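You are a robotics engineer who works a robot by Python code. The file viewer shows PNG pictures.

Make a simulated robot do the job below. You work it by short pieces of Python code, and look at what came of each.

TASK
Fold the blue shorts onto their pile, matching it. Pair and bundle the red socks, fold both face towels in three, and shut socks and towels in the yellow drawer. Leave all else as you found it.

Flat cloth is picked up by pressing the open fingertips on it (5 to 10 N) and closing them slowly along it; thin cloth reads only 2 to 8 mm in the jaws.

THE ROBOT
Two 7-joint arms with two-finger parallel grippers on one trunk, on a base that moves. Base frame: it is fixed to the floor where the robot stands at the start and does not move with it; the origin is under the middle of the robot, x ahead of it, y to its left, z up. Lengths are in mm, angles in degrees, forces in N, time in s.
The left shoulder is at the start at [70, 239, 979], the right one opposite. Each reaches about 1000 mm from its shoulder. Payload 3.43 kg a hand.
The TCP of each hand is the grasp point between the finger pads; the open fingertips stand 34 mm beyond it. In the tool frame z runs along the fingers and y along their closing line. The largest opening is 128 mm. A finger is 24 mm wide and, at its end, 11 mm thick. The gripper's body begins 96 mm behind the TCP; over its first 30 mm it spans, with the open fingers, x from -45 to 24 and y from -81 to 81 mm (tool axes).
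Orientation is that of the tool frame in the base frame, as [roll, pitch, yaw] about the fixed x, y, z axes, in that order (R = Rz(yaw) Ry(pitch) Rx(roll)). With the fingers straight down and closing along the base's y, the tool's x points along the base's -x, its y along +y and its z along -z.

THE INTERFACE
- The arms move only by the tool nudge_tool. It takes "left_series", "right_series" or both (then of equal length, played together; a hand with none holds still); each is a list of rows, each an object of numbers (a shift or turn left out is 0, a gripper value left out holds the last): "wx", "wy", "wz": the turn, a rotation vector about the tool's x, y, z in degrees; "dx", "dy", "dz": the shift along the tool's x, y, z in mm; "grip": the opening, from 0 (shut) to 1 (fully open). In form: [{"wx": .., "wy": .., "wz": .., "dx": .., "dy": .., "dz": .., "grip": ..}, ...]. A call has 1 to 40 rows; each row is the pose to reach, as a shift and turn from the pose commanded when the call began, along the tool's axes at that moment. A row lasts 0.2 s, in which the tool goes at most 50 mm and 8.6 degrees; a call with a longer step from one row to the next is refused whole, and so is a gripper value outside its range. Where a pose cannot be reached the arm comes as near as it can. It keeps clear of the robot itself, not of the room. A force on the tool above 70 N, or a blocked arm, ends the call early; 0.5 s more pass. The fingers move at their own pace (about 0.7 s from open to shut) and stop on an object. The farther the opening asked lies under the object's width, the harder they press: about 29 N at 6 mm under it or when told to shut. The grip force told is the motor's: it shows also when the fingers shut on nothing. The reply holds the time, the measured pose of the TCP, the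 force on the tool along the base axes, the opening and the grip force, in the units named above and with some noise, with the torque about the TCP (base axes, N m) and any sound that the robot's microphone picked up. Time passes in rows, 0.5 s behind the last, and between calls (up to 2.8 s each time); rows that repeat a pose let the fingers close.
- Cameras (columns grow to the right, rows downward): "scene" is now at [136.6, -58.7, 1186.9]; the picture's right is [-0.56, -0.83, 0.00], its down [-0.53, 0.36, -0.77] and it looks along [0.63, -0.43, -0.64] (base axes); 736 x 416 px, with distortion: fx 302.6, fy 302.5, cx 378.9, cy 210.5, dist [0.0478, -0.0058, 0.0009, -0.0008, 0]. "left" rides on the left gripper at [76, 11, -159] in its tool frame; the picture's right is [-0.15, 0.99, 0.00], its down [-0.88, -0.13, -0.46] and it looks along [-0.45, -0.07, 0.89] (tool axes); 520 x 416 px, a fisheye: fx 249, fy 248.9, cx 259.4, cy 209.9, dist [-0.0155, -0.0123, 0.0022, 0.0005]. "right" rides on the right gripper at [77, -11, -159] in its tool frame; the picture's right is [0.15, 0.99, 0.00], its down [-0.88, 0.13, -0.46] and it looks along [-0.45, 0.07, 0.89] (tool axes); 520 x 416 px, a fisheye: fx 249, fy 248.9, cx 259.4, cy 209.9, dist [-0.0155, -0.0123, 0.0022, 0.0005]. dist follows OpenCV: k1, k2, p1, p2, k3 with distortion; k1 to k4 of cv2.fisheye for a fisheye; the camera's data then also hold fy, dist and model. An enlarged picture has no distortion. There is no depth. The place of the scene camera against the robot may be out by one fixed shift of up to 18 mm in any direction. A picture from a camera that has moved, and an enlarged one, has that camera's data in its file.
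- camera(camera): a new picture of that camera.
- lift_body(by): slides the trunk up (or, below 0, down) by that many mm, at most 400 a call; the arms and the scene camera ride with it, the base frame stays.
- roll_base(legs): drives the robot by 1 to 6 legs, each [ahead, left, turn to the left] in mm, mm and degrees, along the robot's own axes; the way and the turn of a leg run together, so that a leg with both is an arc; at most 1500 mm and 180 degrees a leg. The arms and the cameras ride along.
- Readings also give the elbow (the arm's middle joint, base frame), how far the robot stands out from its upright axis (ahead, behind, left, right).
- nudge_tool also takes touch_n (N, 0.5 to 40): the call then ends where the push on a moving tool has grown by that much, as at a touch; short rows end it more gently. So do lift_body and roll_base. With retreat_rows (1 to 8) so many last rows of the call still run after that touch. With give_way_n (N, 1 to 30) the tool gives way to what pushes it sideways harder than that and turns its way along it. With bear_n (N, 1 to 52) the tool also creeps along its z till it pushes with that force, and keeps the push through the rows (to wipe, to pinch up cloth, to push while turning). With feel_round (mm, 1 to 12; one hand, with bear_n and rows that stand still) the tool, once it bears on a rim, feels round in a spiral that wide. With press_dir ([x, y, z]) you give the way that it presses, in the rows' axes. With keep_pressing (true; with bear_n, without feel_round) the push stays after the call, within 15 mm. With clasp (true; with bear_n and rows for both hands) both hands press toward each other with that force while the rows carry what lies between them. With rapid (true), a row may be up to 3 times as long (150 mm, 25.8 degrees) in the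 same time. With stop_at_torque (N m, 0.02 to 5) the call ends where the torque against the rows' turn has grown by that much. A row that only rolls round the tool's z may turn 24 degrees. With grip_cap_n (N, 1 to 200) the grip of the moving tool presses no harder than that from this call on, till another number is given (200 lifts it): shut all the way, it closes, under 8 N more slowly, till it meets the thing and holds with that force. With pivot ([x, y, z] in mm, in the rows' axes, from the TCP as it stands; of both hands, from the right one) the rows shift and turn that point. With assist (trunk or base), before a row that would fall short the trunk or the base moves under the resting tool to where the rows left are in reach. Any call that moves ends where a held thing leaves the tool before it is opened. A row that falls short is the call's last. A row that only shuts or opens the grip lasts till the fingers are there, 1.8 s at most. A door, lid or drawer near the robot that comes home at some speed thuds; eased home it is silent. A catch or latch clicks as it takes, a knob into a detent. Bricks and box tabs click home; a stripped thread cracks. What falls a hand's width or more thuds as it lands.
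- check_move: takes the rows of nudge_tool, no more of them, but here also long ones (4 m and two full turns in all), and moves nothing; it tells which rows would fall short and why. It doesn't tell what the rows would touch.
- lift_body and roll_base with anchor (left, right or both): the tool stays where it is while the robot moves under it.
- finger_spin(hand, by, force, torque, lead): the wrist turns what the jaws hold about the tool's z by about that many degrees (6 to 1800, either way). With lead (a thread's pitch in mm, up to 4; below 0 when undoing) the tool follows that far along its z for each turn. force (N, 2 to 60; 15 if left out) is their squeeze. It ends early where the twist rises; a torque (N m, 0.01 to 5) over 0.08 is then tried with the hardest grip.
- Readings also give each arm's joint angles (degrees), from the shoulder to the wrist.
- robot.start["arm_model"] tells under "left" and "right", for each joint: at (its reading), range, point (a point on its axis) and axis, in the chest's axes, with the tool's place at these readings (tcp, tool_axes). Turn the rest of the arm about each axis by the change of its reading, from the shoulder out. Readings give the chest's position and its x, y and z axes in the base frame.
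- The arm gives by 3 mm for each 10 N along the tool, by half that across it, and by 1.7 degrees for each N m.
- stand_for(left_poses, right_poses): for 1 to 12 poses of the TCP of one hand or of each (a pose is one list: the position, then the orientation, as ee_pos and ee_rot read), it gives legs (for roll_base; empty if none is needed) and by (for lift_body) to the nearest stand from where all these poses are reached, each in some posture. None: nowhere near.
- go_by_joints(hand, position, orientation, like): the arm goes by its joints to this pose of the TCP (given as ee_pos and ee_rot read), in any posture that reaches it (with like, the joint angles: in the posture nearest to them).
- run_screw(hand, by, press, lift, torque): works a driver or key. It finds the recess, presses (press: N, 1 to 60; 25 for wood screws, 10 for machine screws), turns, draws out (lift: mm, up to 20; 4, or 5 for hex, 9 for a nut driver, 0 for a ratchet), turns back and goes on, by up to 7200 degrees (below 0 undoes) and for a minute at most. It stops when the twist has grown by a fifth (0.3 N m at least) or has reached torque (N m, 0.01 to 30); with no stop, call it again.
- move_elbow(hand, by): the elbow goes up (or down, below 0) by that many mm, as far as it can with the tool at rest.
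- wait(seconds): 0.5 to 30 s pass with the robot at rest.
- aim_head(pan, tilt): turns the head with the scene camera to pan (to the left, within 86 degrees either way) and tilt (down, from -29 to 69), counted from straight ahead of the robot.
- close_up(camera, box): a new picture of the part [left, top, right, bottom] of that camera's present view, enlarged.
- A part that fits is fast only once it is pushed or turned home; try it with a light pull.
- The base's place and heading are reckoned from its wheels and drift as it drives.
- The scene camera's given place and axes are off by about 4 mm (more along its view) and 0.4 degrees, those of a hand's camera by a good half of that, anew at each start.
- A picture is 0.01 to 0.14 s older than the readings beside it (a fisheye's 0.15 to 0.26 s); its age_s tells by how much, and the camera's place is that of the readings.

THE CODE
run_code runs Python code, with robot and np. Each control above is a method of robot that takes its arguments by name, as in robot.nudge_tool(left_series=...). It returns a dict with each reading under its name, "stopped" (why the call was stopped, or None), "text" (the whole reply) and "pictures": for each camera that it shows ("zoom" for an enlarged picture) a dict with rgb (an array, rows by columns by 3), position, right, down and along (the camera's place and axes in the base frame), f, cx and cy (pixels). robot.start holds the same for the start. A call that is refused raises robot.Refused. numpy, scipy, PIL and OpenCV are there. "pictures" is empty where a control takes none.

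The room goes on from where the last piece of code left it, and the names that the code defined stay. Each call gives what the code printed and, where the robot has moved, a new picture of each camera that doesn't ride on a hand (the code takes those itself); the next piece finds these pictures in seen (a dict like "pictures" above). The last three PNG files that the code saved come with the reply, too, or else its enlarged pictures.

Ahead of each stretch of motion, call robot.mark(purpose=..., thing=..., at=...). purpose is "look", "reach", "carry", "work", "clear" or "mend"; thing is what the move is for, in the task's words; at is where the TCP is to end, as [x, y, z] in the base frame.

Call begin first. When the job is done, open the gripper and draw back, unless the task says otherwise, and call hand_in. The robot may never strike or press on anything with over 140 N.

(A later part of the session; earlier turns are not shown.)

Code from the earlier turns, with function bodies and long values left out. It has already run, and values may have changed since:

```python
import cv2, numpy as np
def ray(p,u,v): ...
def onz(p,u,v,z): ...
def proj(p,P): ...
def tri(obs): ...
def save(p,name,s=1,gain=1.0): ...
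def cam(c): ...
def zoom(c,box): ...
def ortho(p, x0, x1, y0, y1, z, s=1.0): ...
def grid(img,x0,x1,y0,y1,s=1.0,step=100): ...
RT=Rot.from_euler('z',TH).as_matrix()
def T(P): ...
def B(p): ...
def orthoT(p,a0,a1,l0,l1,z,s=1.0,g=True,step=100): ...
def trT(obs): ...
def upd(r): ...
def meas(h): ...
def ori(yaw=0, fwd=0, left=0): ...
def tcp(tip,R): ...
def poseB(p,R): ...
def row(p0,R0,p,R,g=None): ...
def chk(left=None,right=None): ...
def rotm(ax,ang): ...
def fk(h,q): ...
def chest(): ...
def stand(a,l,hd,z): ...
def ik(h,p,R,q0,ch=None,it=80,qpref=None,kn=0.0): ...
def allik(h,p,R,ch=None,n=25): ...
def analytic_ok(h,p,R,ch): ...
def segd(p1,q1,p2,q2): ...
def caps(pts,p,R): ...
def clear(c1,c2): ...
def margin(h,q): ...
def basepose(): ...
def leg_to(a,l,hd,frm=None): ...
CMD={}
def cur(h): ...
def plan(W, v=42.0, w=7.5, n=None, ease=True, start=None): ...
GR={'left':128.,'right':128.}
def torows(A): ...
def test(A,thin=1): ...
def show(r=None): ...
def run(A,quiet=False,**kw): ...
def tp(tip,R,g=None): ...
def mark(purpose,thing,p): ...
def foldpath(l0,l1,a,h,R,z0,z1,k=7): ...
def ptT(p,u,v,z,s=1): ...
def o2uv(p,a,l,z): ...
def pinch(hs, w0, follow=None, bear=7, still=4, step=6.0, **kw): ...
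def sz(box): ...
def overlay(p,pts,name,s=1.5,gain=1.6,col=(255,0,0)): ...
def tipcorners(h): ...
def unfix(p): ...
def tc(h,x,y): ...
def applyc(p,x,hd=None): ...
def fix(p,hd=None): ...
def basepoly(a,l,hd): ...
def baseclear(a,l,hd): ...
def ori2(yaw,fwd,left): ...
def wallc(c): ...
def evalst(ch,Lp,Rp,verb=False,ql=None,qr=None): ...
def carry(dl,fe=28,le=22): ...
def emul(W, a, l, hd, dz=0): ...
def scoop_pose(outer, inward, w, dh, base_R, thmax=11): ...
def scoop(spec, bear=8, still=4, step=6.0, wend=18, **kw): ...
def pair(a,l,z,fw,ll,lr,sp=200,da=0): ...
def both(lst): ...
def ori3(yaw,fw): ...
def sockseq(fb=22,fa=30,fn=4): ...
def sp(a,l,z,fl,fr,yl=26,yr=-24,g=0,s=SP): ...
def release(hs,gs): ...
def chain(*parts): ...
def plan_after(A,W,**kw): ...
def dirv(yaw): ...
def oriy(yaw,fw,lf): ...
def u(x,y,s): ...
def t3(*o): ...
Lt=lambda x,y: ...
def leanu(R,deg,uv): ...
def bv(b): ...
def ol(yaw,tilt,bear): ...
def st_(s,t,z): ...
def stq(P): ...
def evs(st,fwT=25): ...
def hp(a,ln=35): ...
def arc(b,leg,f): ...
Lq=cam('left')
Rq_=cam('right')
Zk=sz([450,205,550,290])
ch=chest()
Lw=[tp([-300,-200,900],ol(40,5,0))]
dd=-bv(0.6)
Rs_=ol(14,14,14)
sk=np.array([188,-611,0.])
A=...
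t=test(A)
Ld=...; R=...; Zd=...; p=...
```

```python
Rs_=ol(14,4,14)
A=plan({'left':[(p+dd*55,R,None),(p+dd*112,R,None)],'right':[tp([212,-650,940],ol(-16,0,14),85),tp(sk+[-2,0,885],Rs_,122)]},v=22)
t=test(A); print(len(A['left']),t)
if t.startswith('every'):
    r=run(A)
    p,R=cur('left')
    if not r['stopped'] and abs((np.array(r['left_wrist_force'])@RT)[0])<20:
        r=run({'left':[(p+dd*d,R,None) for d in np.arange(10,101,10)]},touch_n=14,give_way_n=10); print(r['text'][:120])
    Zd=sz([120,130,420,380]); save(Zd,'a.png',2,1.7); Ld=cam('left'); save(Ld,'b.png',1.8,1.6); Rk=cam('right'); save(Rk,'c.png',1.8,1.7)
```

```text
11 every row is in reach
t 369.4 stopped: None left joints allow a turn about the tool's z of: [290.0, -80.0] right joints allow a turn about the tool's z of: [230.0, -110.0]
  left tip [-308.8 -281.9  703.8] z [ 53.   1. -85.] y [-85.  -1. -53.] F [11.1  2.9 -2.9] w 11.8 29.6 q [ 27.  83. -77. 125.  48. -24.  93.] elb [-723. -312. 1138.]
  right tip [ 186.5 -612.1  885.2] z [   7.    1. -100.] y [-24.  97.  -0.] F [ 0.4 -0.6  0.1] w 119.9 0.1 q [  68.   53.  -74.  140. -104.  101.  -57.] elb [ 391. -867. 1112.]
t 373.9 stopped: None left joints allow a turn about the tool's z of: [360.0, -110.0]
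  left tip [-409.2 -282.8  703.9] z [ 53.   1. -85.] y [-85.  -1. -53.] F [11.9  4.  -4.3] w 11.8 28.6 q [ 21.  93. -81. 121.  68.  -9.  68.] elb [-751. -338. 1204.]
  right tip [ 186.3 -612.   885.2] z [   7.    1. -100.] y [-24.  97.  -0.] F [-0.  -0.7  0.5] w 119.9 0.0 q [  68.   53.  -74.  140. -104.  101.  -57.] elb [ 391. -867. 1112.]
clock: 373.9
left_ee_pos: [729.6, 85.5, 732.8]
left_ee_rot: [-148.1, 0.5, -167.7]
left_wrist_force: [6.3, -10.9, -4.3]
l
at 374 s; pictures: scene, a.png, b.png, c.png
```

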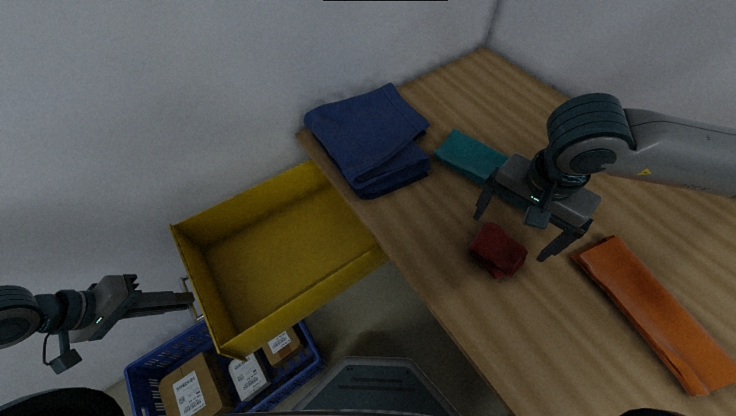

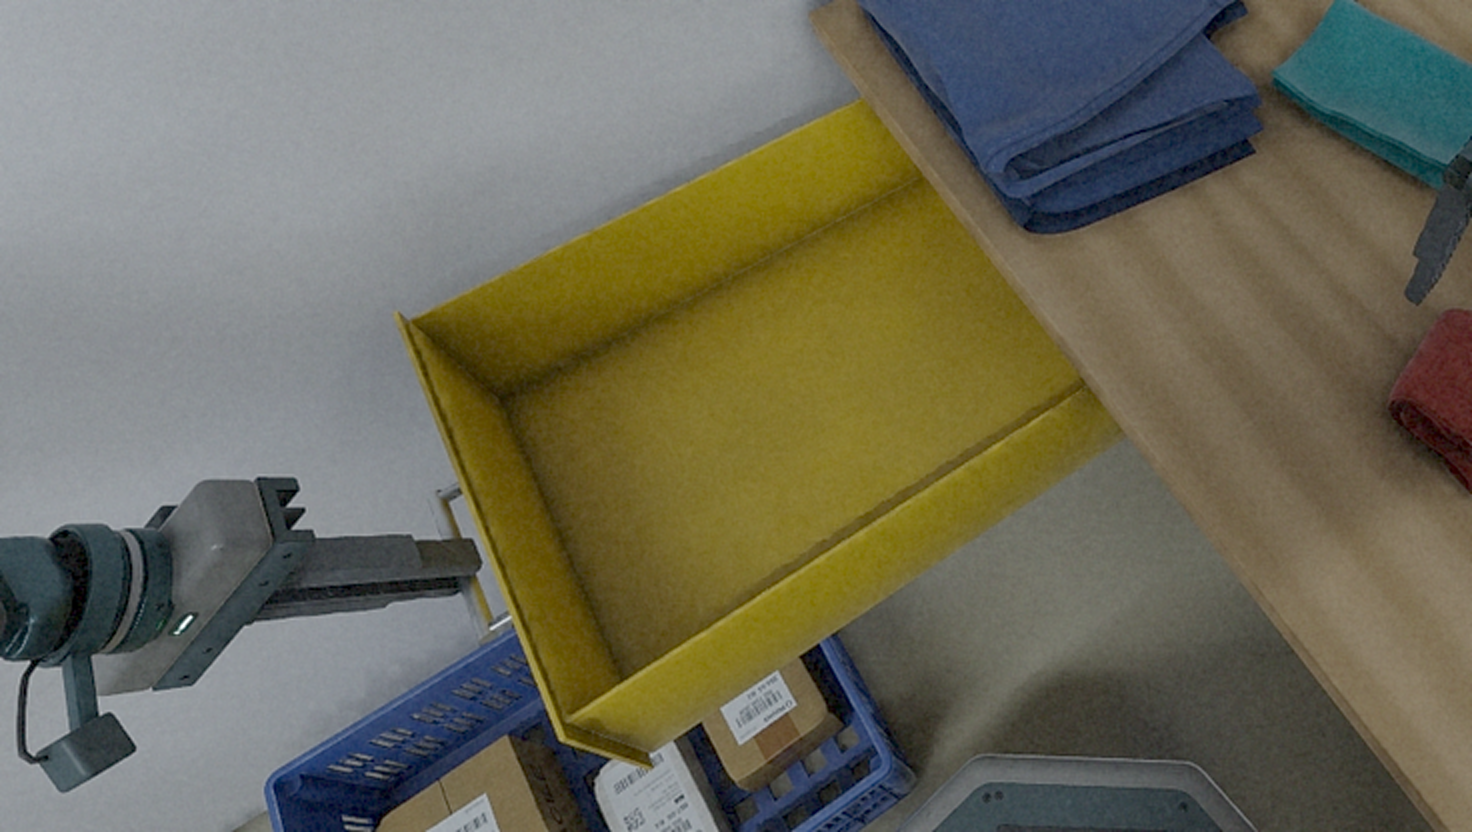

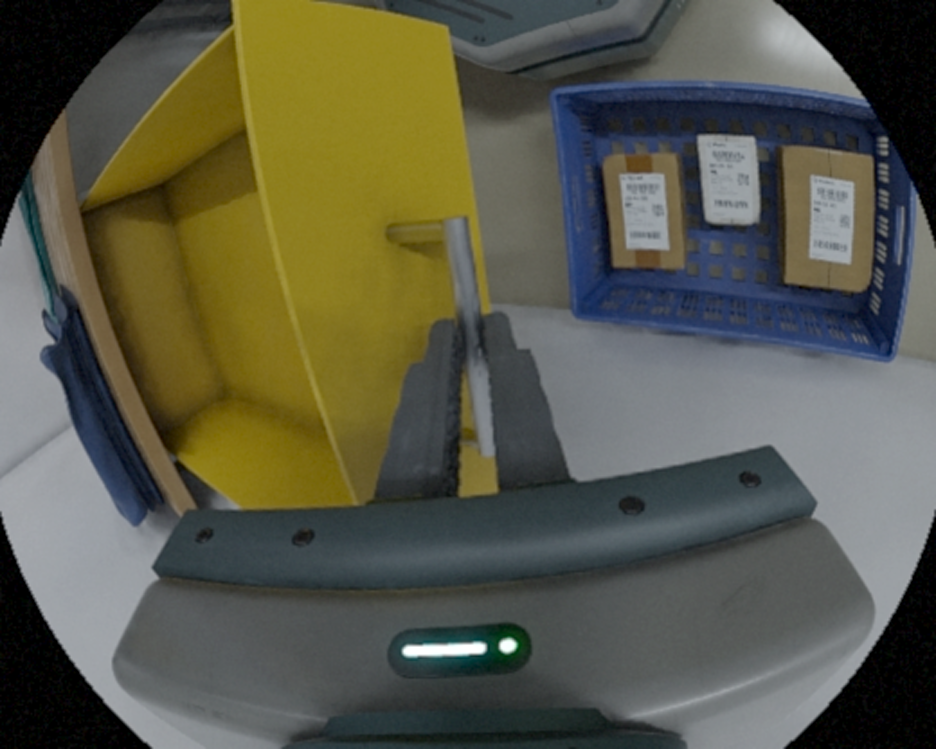

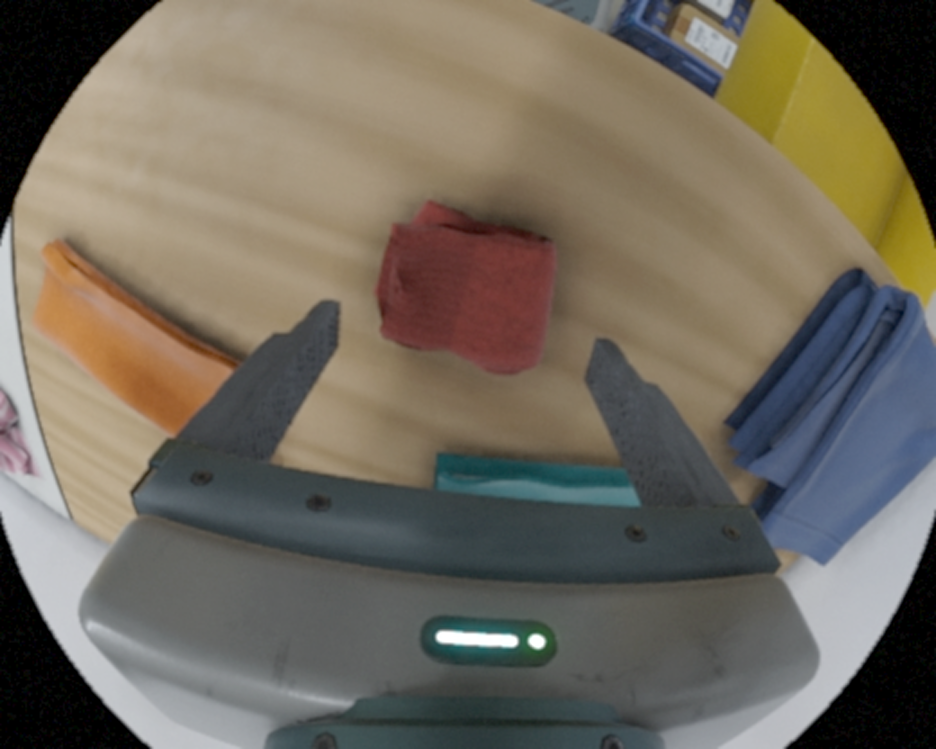

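```python
c=[ptT(Rk,x,y,z,1.8) for x,y,z in [(554,242,828),(540,362,828),(381,335,840),(393,226,840),(376,290,820)]]; print(c)
sk=np.mean(c[:4],axis=0); sk[2]=0; print(sk)
p,R=cur('left'); z_=R[:,2]; pr,Rr=cur('right')
A0={'left':[(p+[3,0,0],R,27),(p+[3,0,0],R,None)],'right':[tp(sk+[-1,0,878],Rs_,126),tp(sk+[0,0,862],Rs_,None)]}
W={'left':[(p+[3,0,0]-z_*42,R,None),tp([-420,-262,830],ol(75,18,5),34),tp([-350,-215,905],ol(48,6,10),40)],
   'right':[tp(sk+[0,0,835],Rs_,None),tp(sk+[0,0,812],Rs_,None),tp(sk+[0,0,804.5],Rs_,None)]}
A=chain(A0,plan_after(A0,W,v=34)); t=test(A); print(len(A['left']),t)
if t.startswith('every'):
    mark('reach','red socks',tcp(sk+[0,0,804],Rs_)); run(A)
    save(cam('right'),'a.png',1.8,1.7); save(sz([450,185,570,300]),'b.png',1.5,1.8)
```

```text
[array([ 139.1, -579.3,  828. ]), array([ 211.4, -552.6,  828. ]), array([ 225.5, -650.3,  840. ]), array([ 161.8, -664.2,  840. ]), array([ 208.3, -663. ,  820. ])]
[ 184.5 -611.6    0. ]
14 every row is in reach
t 377.2 stopped: None left joints allow a turn about the tool's z of: [210.0, -130.0] right joints allow a turn about the tool's z of: [240.0, -120.0]
  left tip [-353.2 -214.7  905.2] z [   9.    1. -100.] y [-74.  67.  -6.] F [-0.7 -0.4  0.1] w 38.9 0.0 q [ 34.  81. -35. 131.  84. -89.  41.] elb [-708. -294. 1155.]
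  right tip [ 184.7 -613.   804.7] z [   7.    1. -100.] y [-24.  97.  -1.] F [ 0.3 -0.4  0.4] w 126.0 0.0 q [  59.   53.  -79.  136. -117.   96.  -60.] elb [ 379. -881. 1069.]
at 377 s; pictures: scene, a.png, b.png
```

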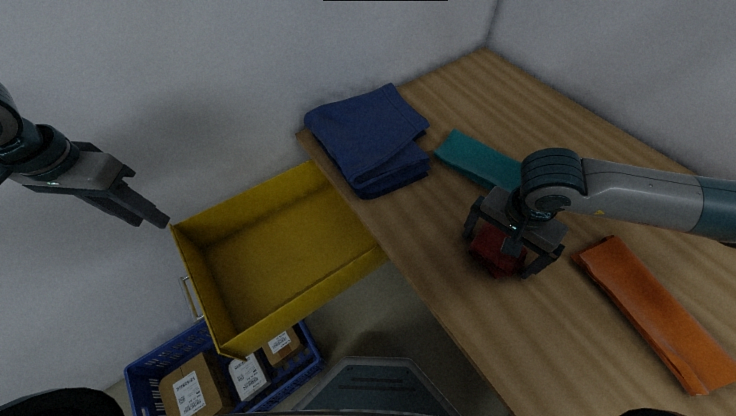

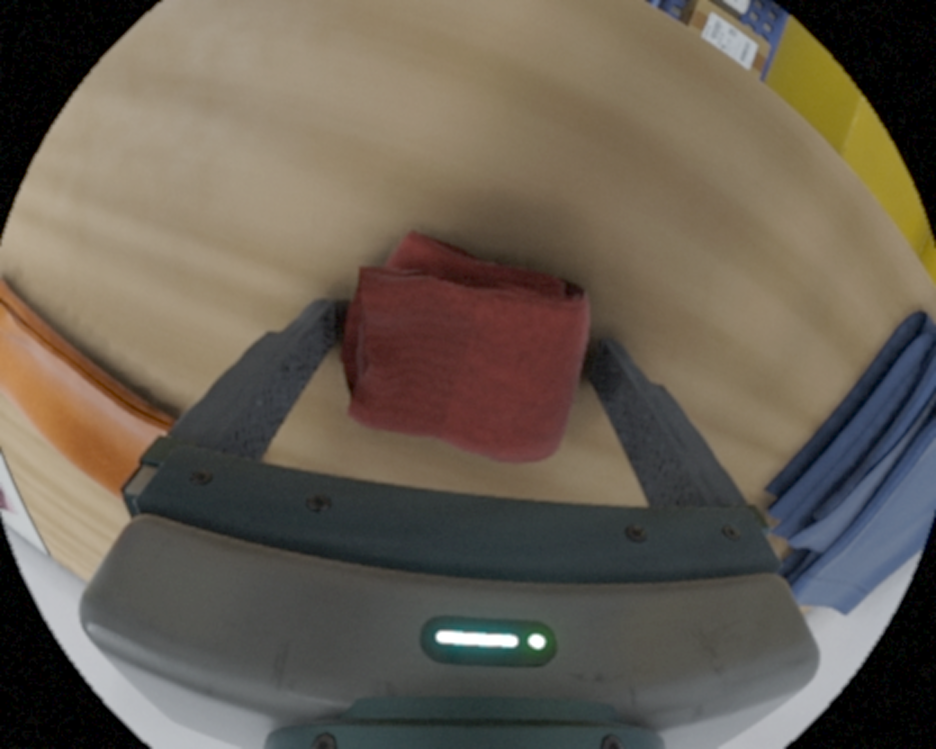

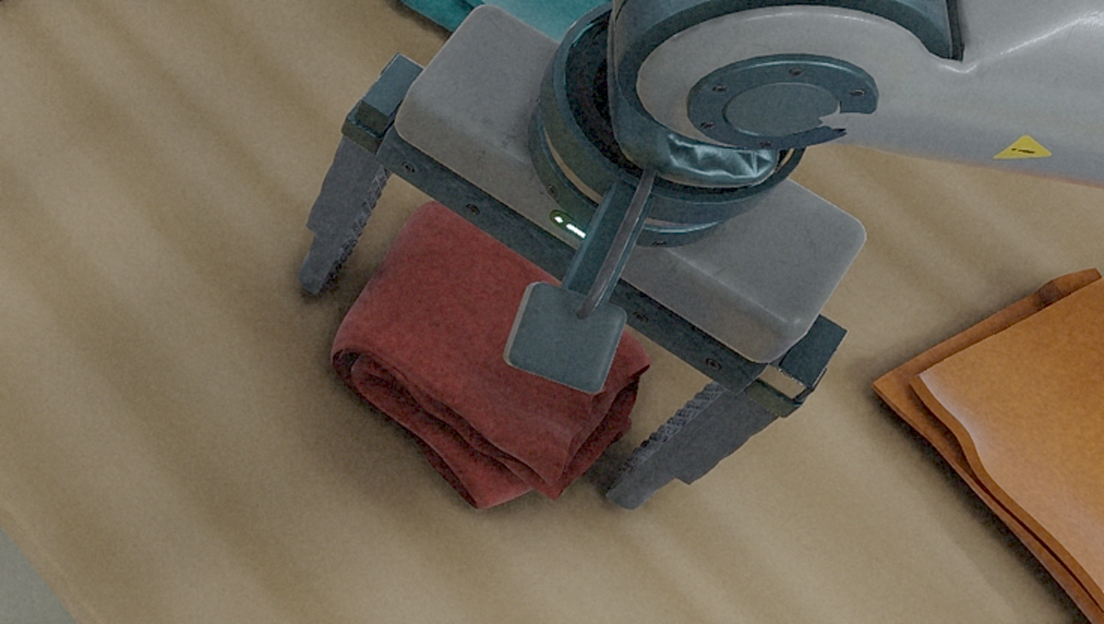

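```python
pr,Rr=cur('right'); pr=pr+[0,0,-1.5]
r=run({'right':[(pr,Rr,g) for g in (112,100,90,80,70,62)]})
save(cam('right'),'a.png',1.8,1.7); save(sz([450,185,570,300]),'b.png',1.5,1.8)
```

```text
t 384.5 stopped: None right joints allow a turn about the tool's z of: [240.0, -120.0]
  left tip [-353.2 -214.5  904.9] z [   9.    1. -100.] y [-74.  67.  -6.] F [-0.5 -0.4 -0.1] w 38.9 0.0 q [ 34.  81. -35. 131.  84. -89.  41.] elb [-708. -294. 1155.]
  right tip [ 184.4 -613.   803. ] z [   7.    1. -100.] y [-24.  97.  -0.] F [ 0.6 -0.7  0.1] w 62.2 0.0 q [  59.   53.  -79.  136. -117.   95.  -60.] elb [ 378. -882. 1068.]
at 385 s; pictures: scene, a.png, b.png
```

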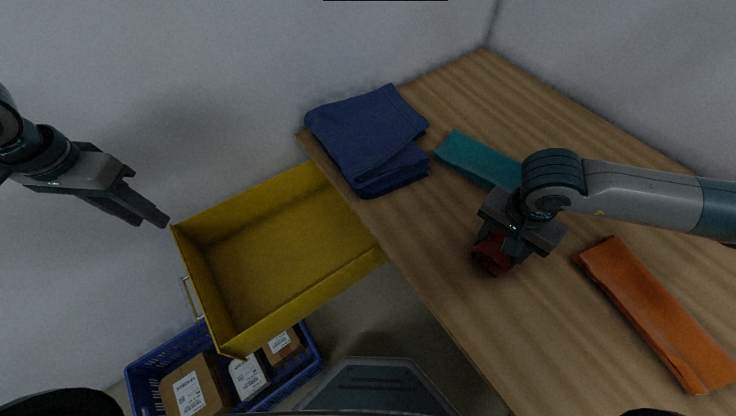

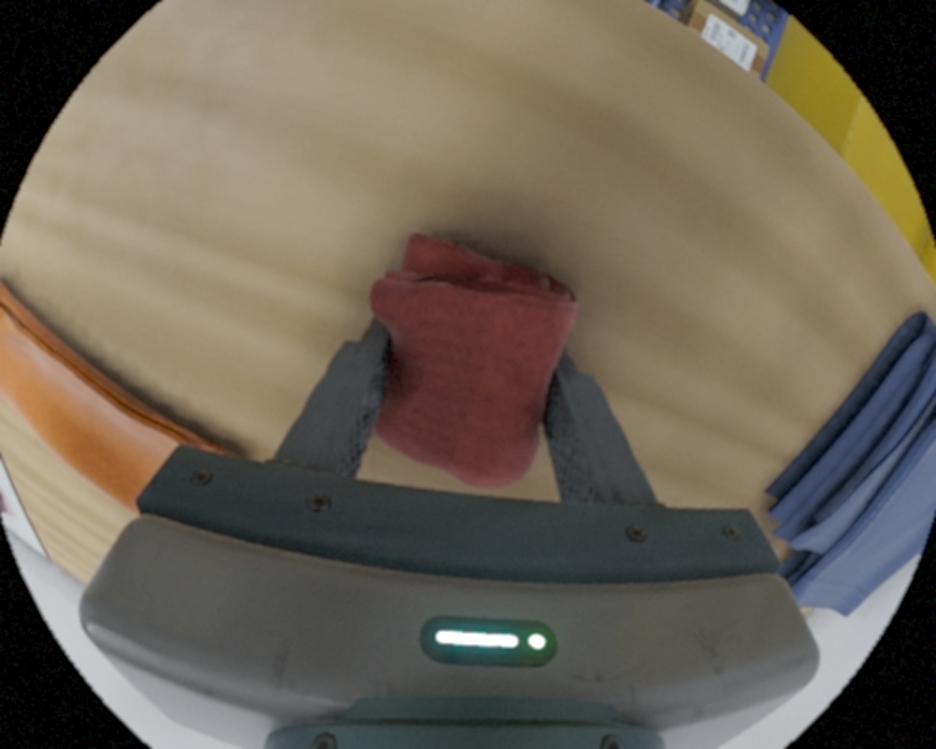

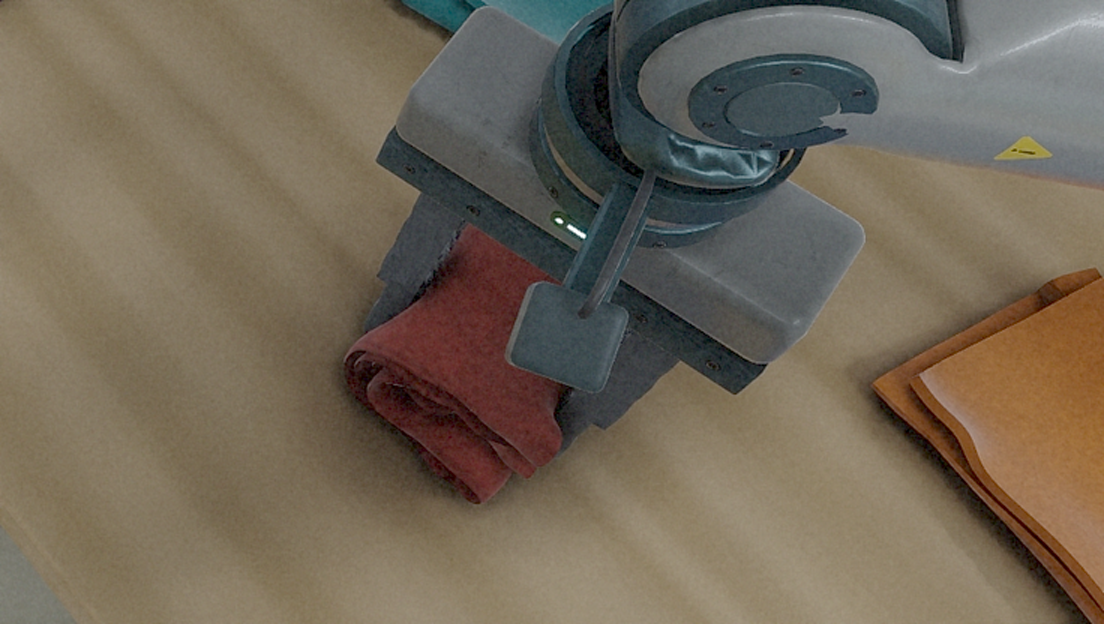

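```python
pr,Rr=cur('right')
r=run({'right':[(pr,Rr,g) for g in (54,46,39,33)]})
save(sz([450,185,570,300]),'b.png',1.5,1.8); save(cam('right'),'a.png',1.8,1.7)
```

```text
t 389.6 stopped: stopped in row 4 (right hand): the held thing left the tool; the commanded pose is now the measured one right joints allow a turn about the tool's z of: [240.0, -120.0] stopped in row 4 (right hand): the held thing left the tool; the commanded pose is now the measured one
  left tip [-353.2 -214.5  904.9] z [   9.    1. -100.] y [-74.  67.  -6.] F [-0.7 -0.5  0.1] w 38.9 0.1 q [ 34.  81. -35. 131.  84. -89.  41.] elb [-708. -294. 1155.]
  right tip [ 184.3 -612.7  804. ] z [   7.    2. -100.] y [-24.  97.  -0.] F [-0.3 -0.   1.3] w 32.3 4.6 q [  59.   53.  -79.  136. -117.   95.  -60.] elb [ 378. -882. 1068.]
at 390 s; pictures: scene, b.png, a.png
```

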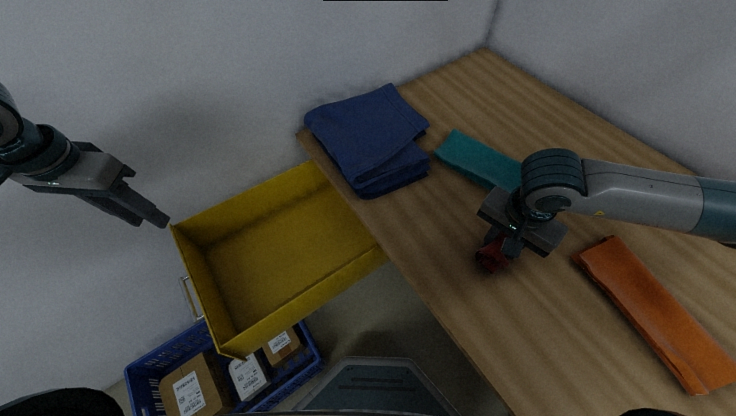

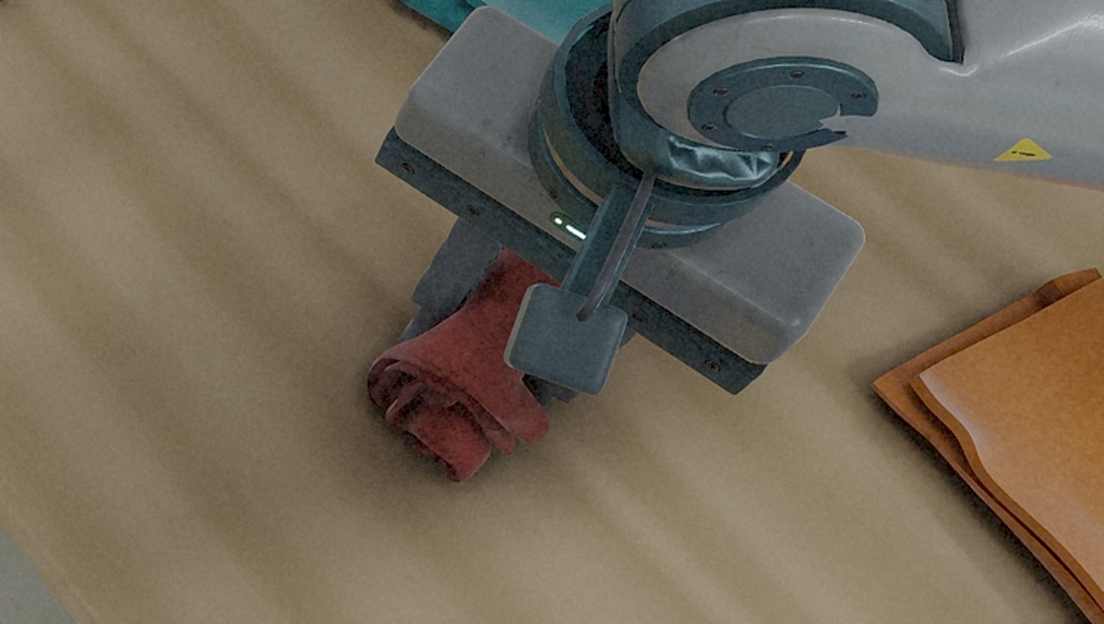

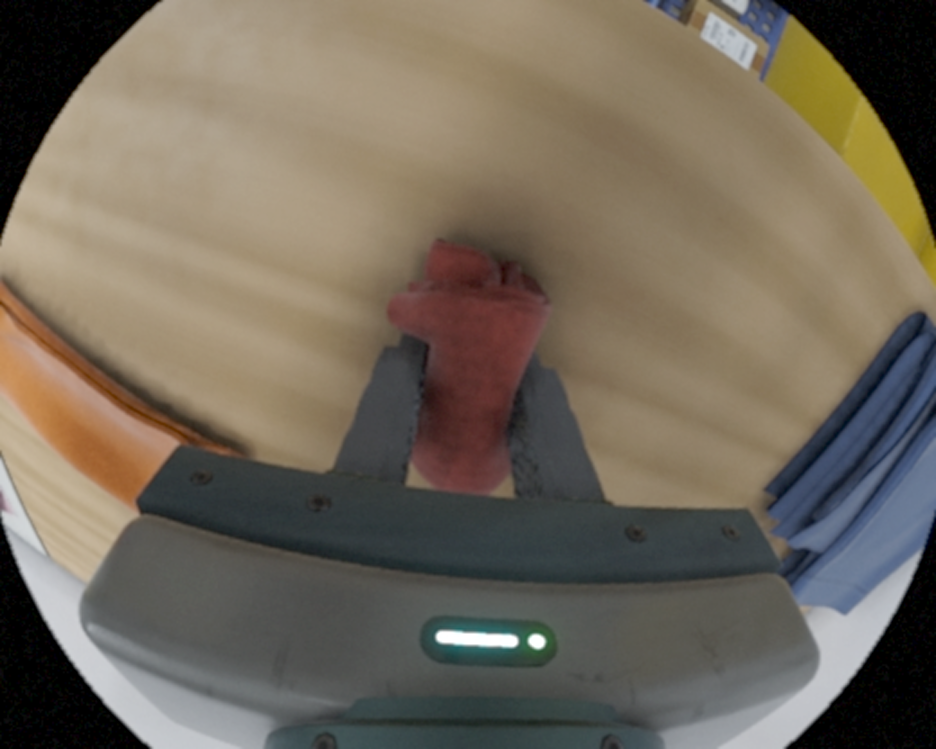

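```python
CMD.pop('right',None); GR['right']=33
W={'right':[tp([178,-605,850],ol(14,3,14)),tp([90,-500,900],ol(12,2,14)),tp([-50,-385,880],ol(10,5,20)),tp([-92,-335,790],ol(8,8,15)),tp([-84,-325,700],ol(6,11,8)),tp([-58,-322,655],ol(5,12,5))]}
A=plan(W,v=40); t=test(A); print(len(A['right']),t,np.array(evalst(chest(),[cur('left')]*6,W['right'],True)))
if t.startswith('every'):
    mark('carry','red socks',tcp([-56,-322,636],ol(5,12,5))); r=run({'right':A['right'][:4]})
    save(cam('right'),'a.png',1.8,1.7); save(sz([420,170,570,300]),'b.png',1.5,1.8)
```

```text
[ 38.  81. -40. 132.  83. -87.  41.] 0 [  69.   53.  -83.  137. -108.   94.  -57.] 0 339 129 [-708. -290. 1157.] [ 388. -862. 1114.]
[ 38.  81. -40. 132.  83. -87.  41.] 0 [ 87.  32. -94. 128. -97.  89. -42.] 0 339 129 [-708. -290. 1158.] [ 356. -697. 1190.]
[ 38.  81. -40. 132.  83. -87.  41.] 0 [  93.    4. -103.  110.  -95.   80.  -30.] 0 168 129 [-708. -290. 1158.] [ 223. -538. 1229.]
[ 38.  81. -40. 132.  83. -87.  41.] 0 [  85.   -7. -109.   95. -102.   78.  -30.] 0 108 129 [-708. -290. 1158.] [ 153. -499. 1165.]
[ 38.  81. -40. 132.  83. -87.  41.] 0 [  75.  -10. -113.   84. -110.   78.  -31.] 0 122 129 [-708. -290. 1158.] [ 127. -503. 1094.]
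[ 38.  81. -40. 132.  83. -87.  41.] 0 [  70.   -9. -113.   79. -114.   77.  -35.] 0 159 129 [-708. -290. 1158.] [ 129. -516. 1059.]
18 every row is in reach [  0.  107.6   6.7 128.8]
t 394.3 stopped: None right joints allow a turn about the tool's z of: [220.0, -120.0]
  left tip [-353.3 -214.5  904.9] z [   9.    1. -100.] y [-74.  67.  -6.] F [-0.  -0.1 -0.1] w 38.9 0.0 q [ 34.  81. -35. 132.  84. -89.  41.] elb [-708. -294. 1156.]
  right tip [ 148.  -565.2  882.2] z [   4.    1. -100.] y [-23.  97.   0.] F [-0.2 -0.7 -0.4] w 31.9 3.5 q [  71.   44.  -78.  136. -103.  100.  -51.] elb [ 381. -801. 1110.]
at 395 s; pictures: scene, a.png, b.png
```

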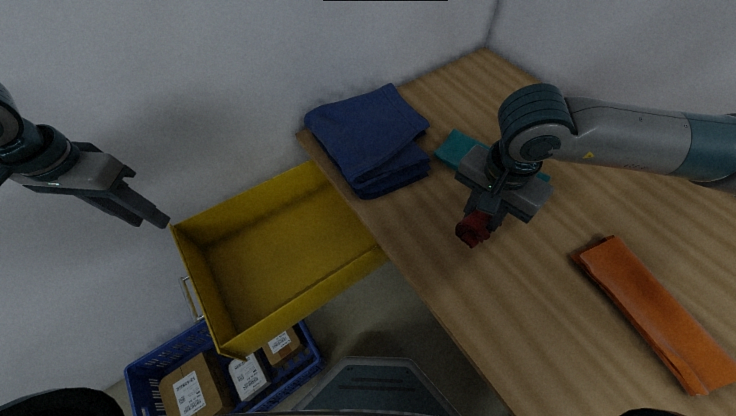

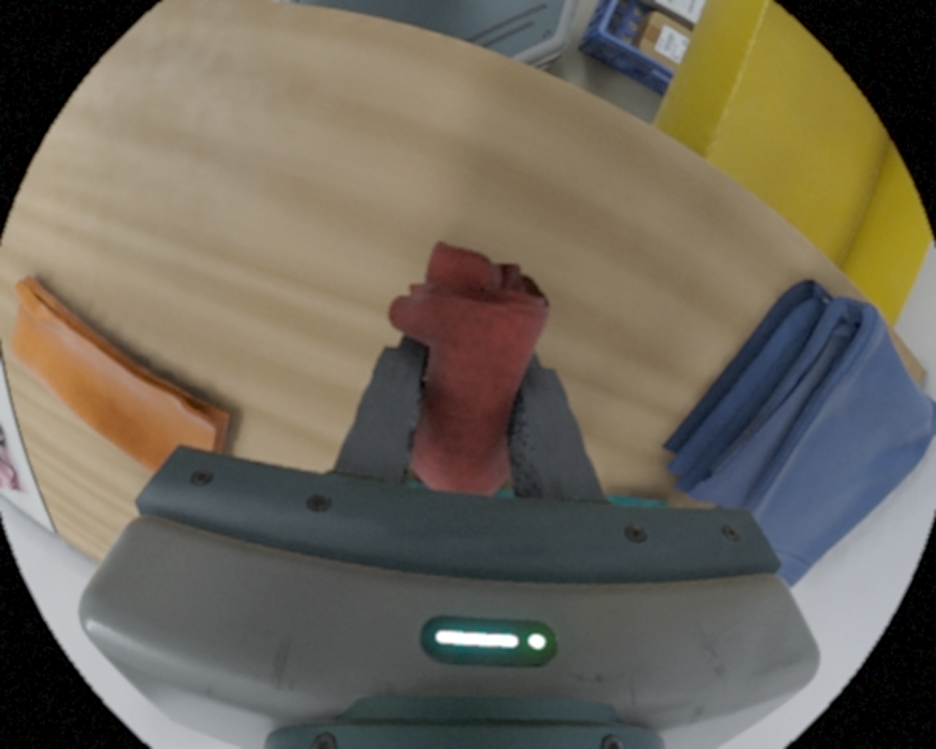

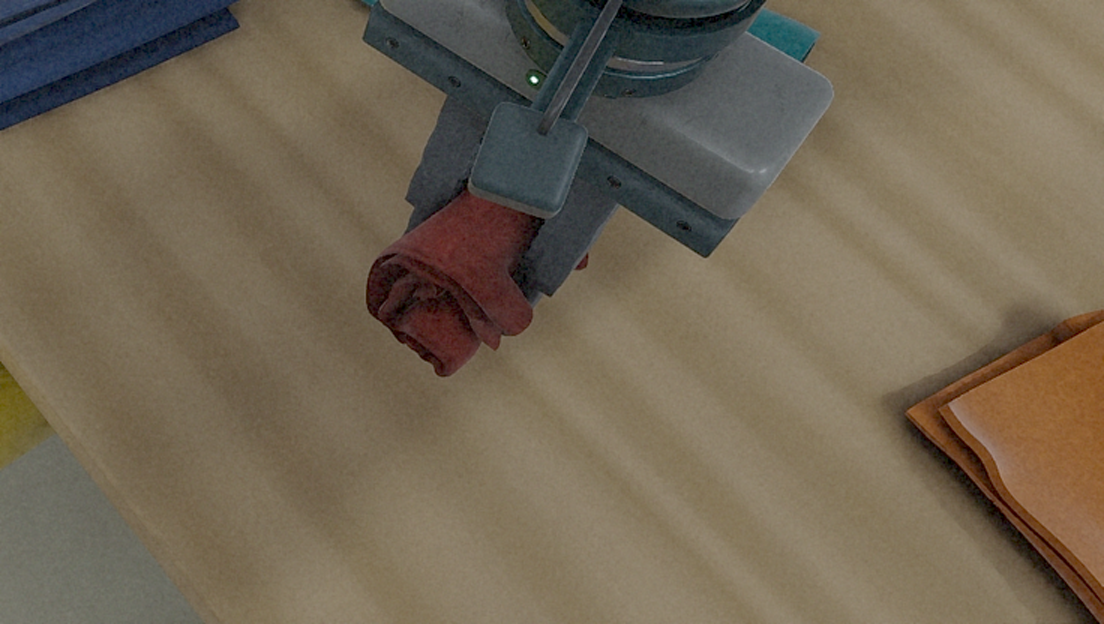

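```python
r=run({'right':A['right'][4:]})
if not r['stopped']:
    p,R=cur('right'); r=run({'right':[(p+[0,0,-d],R,None) for d in (4,8,12,15,18,21,24,27,30)]},touch_n=3.5)
save(cam('right'),'a.png',1.8,1.7); save(sz([220,130,420,330]),'b.png',1.5,1.8); save(cam('left'),'c.png',1.8,1.6)
```

```text
t 399.3 stopped: None right joints allow a turn about the tool's z of: [240.0, -140.0]
  left tip [-353.5 -214.2  904.7] z [   9.    1. -100.] y [-74.  67.  -6.] F [-0.2 -0.5  0.3] w 38.9 0.1 q [ 34.  81. -35. 132.  84. -89.  41.] elb [-708. -294. 1155.]
  right tip [ -56.8 -321.3  654.6] z [ 21.   2. -98.] y [ -9. 100.  -0.] F [ 0.   0.1 -0.2] w 31.9 3.8 q [  64.   -6. -103.   79. -122.   85.  -39.] elb [ 134. -539. 1016.]
t 401.1 stopped: stopped in row 7 (right hand): the force on the tool changed by as much as was asked; the commanded pose now lies on the row's line, as far along as the tool got right joints allow a turn about the tool's z of: [240.0, -140.0] stopped in row 7 (right hand): the force on the tool changed by as much as was asked; the commanded pose now lies on the row's line, as far along as the tool got
  left tip [-353.4 -214.3  904.5] z [   9.    1. -100.] y [-74.  67.  -6.] F [-0.2  0.1  0.8] w 38.9 0.0 q [ 34.  81. -35. 132.  84. -89.  41.] elb [-706. -293. 1155.]
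  right tip [ -57.3 -322.   638.6] z [ 21.   2. -98.] y [ -9. 100.  -0.] F [-0.4 -0.1  2.1] w 31.9 4.0 q [  62.   -6. -104.   77. -123.   84.  -40.] elb [ 130. -542. 1008.]
at 401 s; pictures: scene, a.png, b.png, c.png
```

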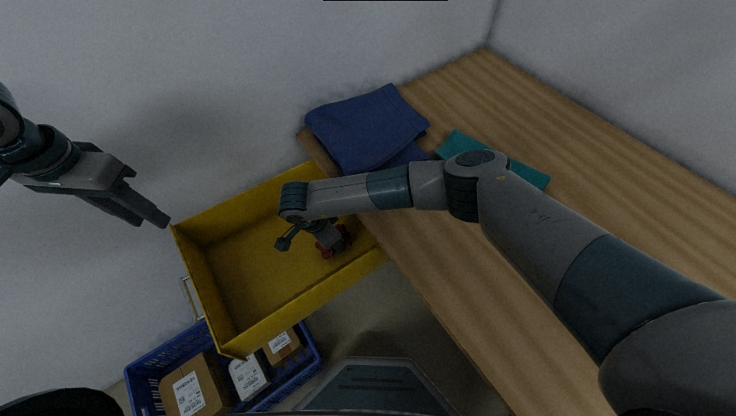

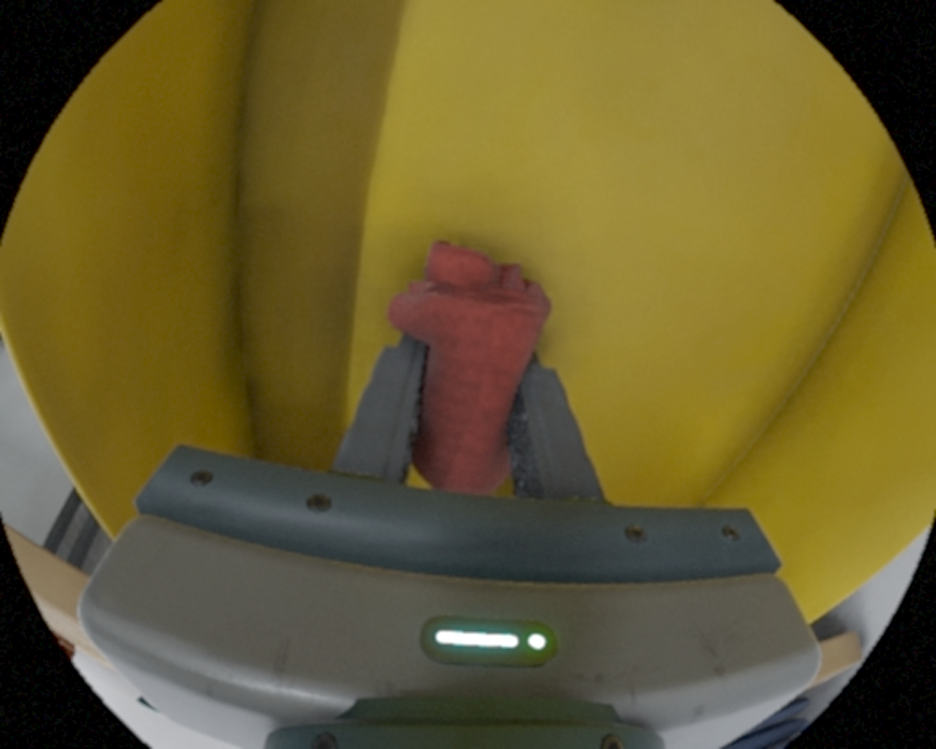

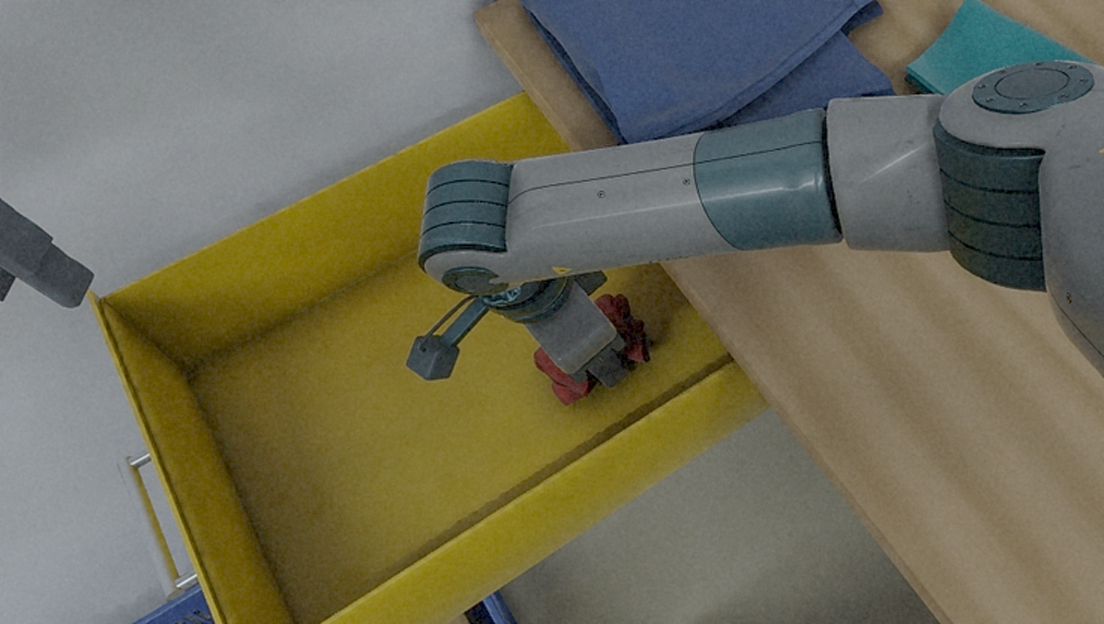

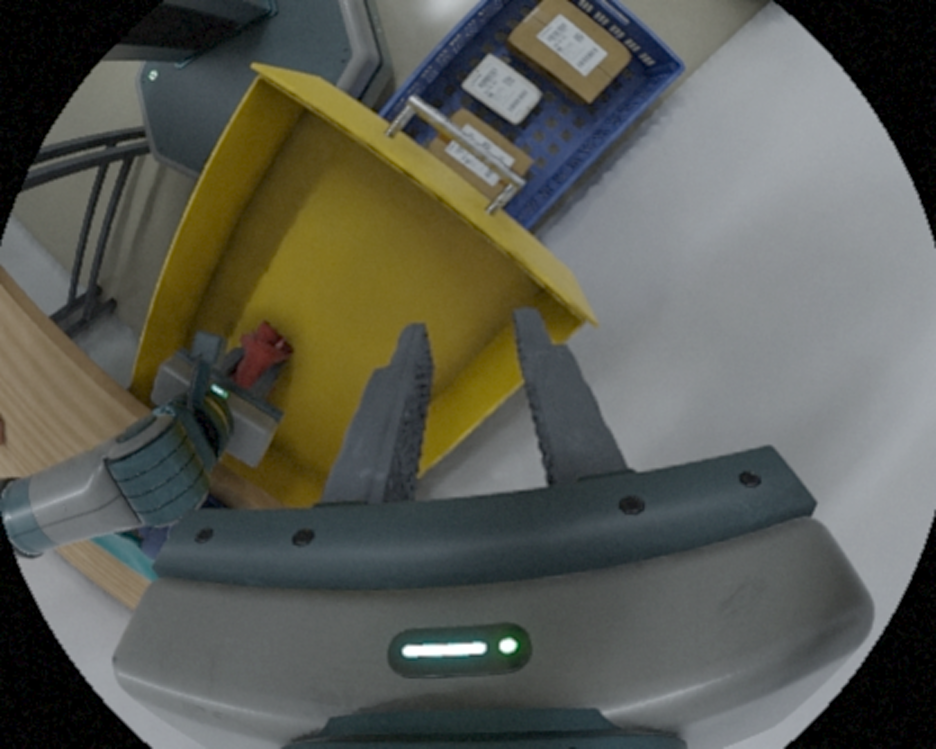

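```python
C={}
for n,(a,b) in dict(NR=((651,282),(250,158)),FR=((738,358),(163,203)),FL=((868,150),(246,442)),NL=((804,72),(324,422))).items():
    C[n]=(ptT(Rq_,*a,810,1.8),ptT(Lq,*b,810,1.8)); print(n,*C[n],t3((Rq_,*a,1.8),(Lq,*b,1.8)))
eL=(C['FL'][1]+C['NL'][1])/2; eR=(C['FR'][0]+C['NR'][0])/2; eL[2]=eR[2]=0
vS=(eL-eR)/np.linalg.norm(eL-eR); yS=np.degrees(np.arctan2(vS[1],vS[0]))-90; print(eL,eR,yS,np.linalg.norm(eL-eR))
def sp3(inner,inward,w,dh,Rb,thmax=13):
    # inner: point of the inner fingertip's inner edge; the outer finger's outer edge is dh lower
    inward=np.array(inward,float); th=min(np.arcsin(dh/(w+11)),np.radians(thmax)); ax=np.cross(inward,[0,0,1.]); Q=rotm(ax,th)
    return tcp(np.array(inner,float)-(Q@inward)*w/2,Q@Rb),Q@Rb
for fw in (14,20,25):
    RtL=ori3(yS,fw); RtR=ori3(yS,5)
    pL=sp3(eL-vS*39+[0,0,810],-vS,44,6.3,RtL); pR=sp3(eR+vS*39+[0,0,810],vS,44,6.3,RtR); pL2=sp3(eL-vS*39+[0,0,810],-vS,14,6.3,RtL); pR2=sp3(eR+vS*39+[0,0,810],vS,14,6.3,RtR)
    print(fw,np.array(evalst(chest(),[pL,pL,pL2],[pR,pR,pR2],True,ql=[66,25,-65,95,60,-92,20])))
```

```text
NR [ 317.1 -570.4  810. ] [ 312.1 -570.   810. ] (array([ 318.9, -570.2,  802.6]), [1.5, 1.5])
FR [ 431.1 -533.9  810. ] [ 435.6 -541.6  810. ] (array([ 416.8, -539.7,  828.4]), [1.0, 1.0])
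FL [ 349.1 -268.4  810. ] [ 354.1 -272.3  810. ] (array([ 343. , -281.4,  822.8]), [0.2, 0.2])
NL [ 247.1 -306.   810. ] [ 247.6 -312.6  810. ] (array([ 244.2, -316.2,  818.9]), [1.7, 1.7])
[ 300.9 -292.4    0. ] [ 374.1 -552.1    0. ] 15.74765858640012 269.84208506545946
[ 64. -11. -56.  47.  49. -82.  10.] 0 [  66.   59.  -79.  107. -109.   77.  -94.] 0 80 198 [ -98. -358. 1048.] [ 387. -906. 1117.]
[ 64. -12. -55.  47.  48. -83.  10.] 0 [  64.   58.  -77.  107. -110.   78.  -94.] 0 80 198 [ -97. -360. 1046.] [ 386. -906. 1112.]
[ 64. -12. -53.  45.  53. -82.   8.] 0 [  61.   60.  -73.  107. -110.   72.  -95.] 0 84 199 [ -99. -359. 1045.] [ 383. -921. 1104.]
14 [  0.   80.3  11.3 198.4]
[ 63.  -6. -61.  57.  50. -78.  16.] 0 [  66.   59.  -79.  107. -109.   77.  -94.] 0 83 203 [-127. -334. 1030.] [ 387. -906. 1117.]
[ 62.  -6. -61.  57.  50. -78.  16.] 0 [  64.   58.  -77.  107. -110.   78.  -94.] 0 83 203 [-127. -335. 1029.] [ 386. -906. 1112.]
[ 62.  -6. -59.  56.  56. -76.  15.] 0 [  61.   60.  -73.  107. -110.   72.  -95.] 0 85 204 [-129. -334. 1027.] [ 383. -921. 1104.]
20 [  0.   82.6  16.8 202.8]
[ 61.  -3. -64.  64.  49. -73.  20.] 0 [  66.   59.  -79.  107. -109.   77.  -94.] 0 85 206 [-148. -321. 1017.] [ 387. -906. 1117.]
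[ 61.  -3. -63.  64.  49. -74.  20.] 0 [  64.   58.  -77.  107. -110.   78.  -94.] 0 85 206 [-148. -322. 1017.] [ 386. -906. 1112.]
[ 61.  -2. -62.  63.  55. -71.  19.] 0 [  61.   60.  -73.  107. -110.   72.  -95.] 0 88 208 [-151. -320. 1015.] [ 383. -921. 1104.]
25 [  0.   85.4  20.3 206.5]
at 401 s; pictures: none, as the robot has not moved
```

```python
RtL=ori3(yS,13); RtR=ori3(yS,5)
pL=sp3(eL-vS*39+bv(yS)*6+[0,0,872],-vS,44,6.3,RtL); pR=sp3(eR+vS*39+[0,0,852],vS,44,6.3,RtR)
p,R=cur('right'); p=p+[0,0,1]; Lc=cur('left')+(None,)
A0={'right':[(p,R,g) for g in (44,58,74,92,104)],'left':[Lc]*5}
W={'left':[tp([-350,-214,906],ol(46,6,10),40),tp([-320,-212,925],ol(40,6,10),42),tp([-150,-215,965],ol(30,7,15),44),tp([130,-262,958],ol(20,10,16),44),(*pL,44)],
   'right':[tp([-78,-323,722],ol(5,11,5),104),tp([-85,-345,862],ol(8,7,15),85),tp([90,-450,930],ol(12,3,15),62),tp([290,-520,900],ol(15,4,16),46),(*pR,44)]}
A=chain(A0,plan_after(A0,W,v=44)); t=test(A); print(len(A['left']),t,np.array(evalst(chest(),W['left'],W['right'],True)))
if t.startswith('every'):
    mark('clear','red socks',W['right'][0][0]); r=run({h:A[h][:5] for h in A},quiet=True); print(r['stopped'])
    save(cam('right'),'c.png',1.8,1.7)
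    mark('reach','teal face towel',pR[0]); r=run({h:A[h][5:] for h in A})
    Lh=cam('left');Rh=cam('right'); save(Lh,'a.png',1.8,1.6); save(Rh,'b.png',1.8,1.6)
```

```text
[ 38.  81. -40. 132.  83. -88.  40.] 0 [  78.   -9. -112.   86. -108.   79.  -31.] 0 119 126 [-708. -288. 1156.] [ 134. -500. 1111.]
[ 47.  76. -44. 131.  85. -94.  37.] 0 [  93.   -4. -106.  101.  -94.   79.  -29.] 0 87 120 [-678. -265. 1139.] [ 171. -504. 1224.]
[  73.   52.  -64.  121.   84. -100.   42.] 0 [ 93.  27. -96. 121. -92.  87. -45.] 0 171 101 [-504. -183. 1140.] [ 339. -665. 1230.]
[ 80.  16. -73.  89.  74. -96.  36.] 0 [  80.   52.  -83.  115. -100.   92.  -78.] 0 133 129 [-238. -211. 1147.] [ 394. -840. 1166.]
[ 70. -12. -56.  46.  53. -87.  12.] 0 [  68.   59.  -75.  109. -106.   82.  -94.] 0 80 196 [ -86. -350. 1087.] [ 389. -908. 1128.]
32 every row is in reach [  0.   80.3  11.  100.7]
None
t 409.9 stopped: None left joints allow a turn about the tool's z of: [180.0, -160.0] right joints allow a turn about the tool's z of: [270.0, -80.0]
  left tip [ 308.4 -305.1  860.4] z [ 23.  -5. -97.] y [-28.  95. -12.] F [-0.4 -0.3  0.2] w 41.8 0.0 q [ 75.  -8. -71.  48.  68. -81.  16.] elb [ -96. -326. 1112.]
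  right tip [ 368.6 -537.2  849. ] z [  5.  14. -99.] y [-26.  96.  12.] F [ 0.5 -0.5 -0.2] w 45.4 0.1 q [  75.   60.  -84.  110. -105.   78.  -91.] elb [ 397. -910. 1151.]
at 410 s; pictures: scene, c.png, a.png, b.png
```

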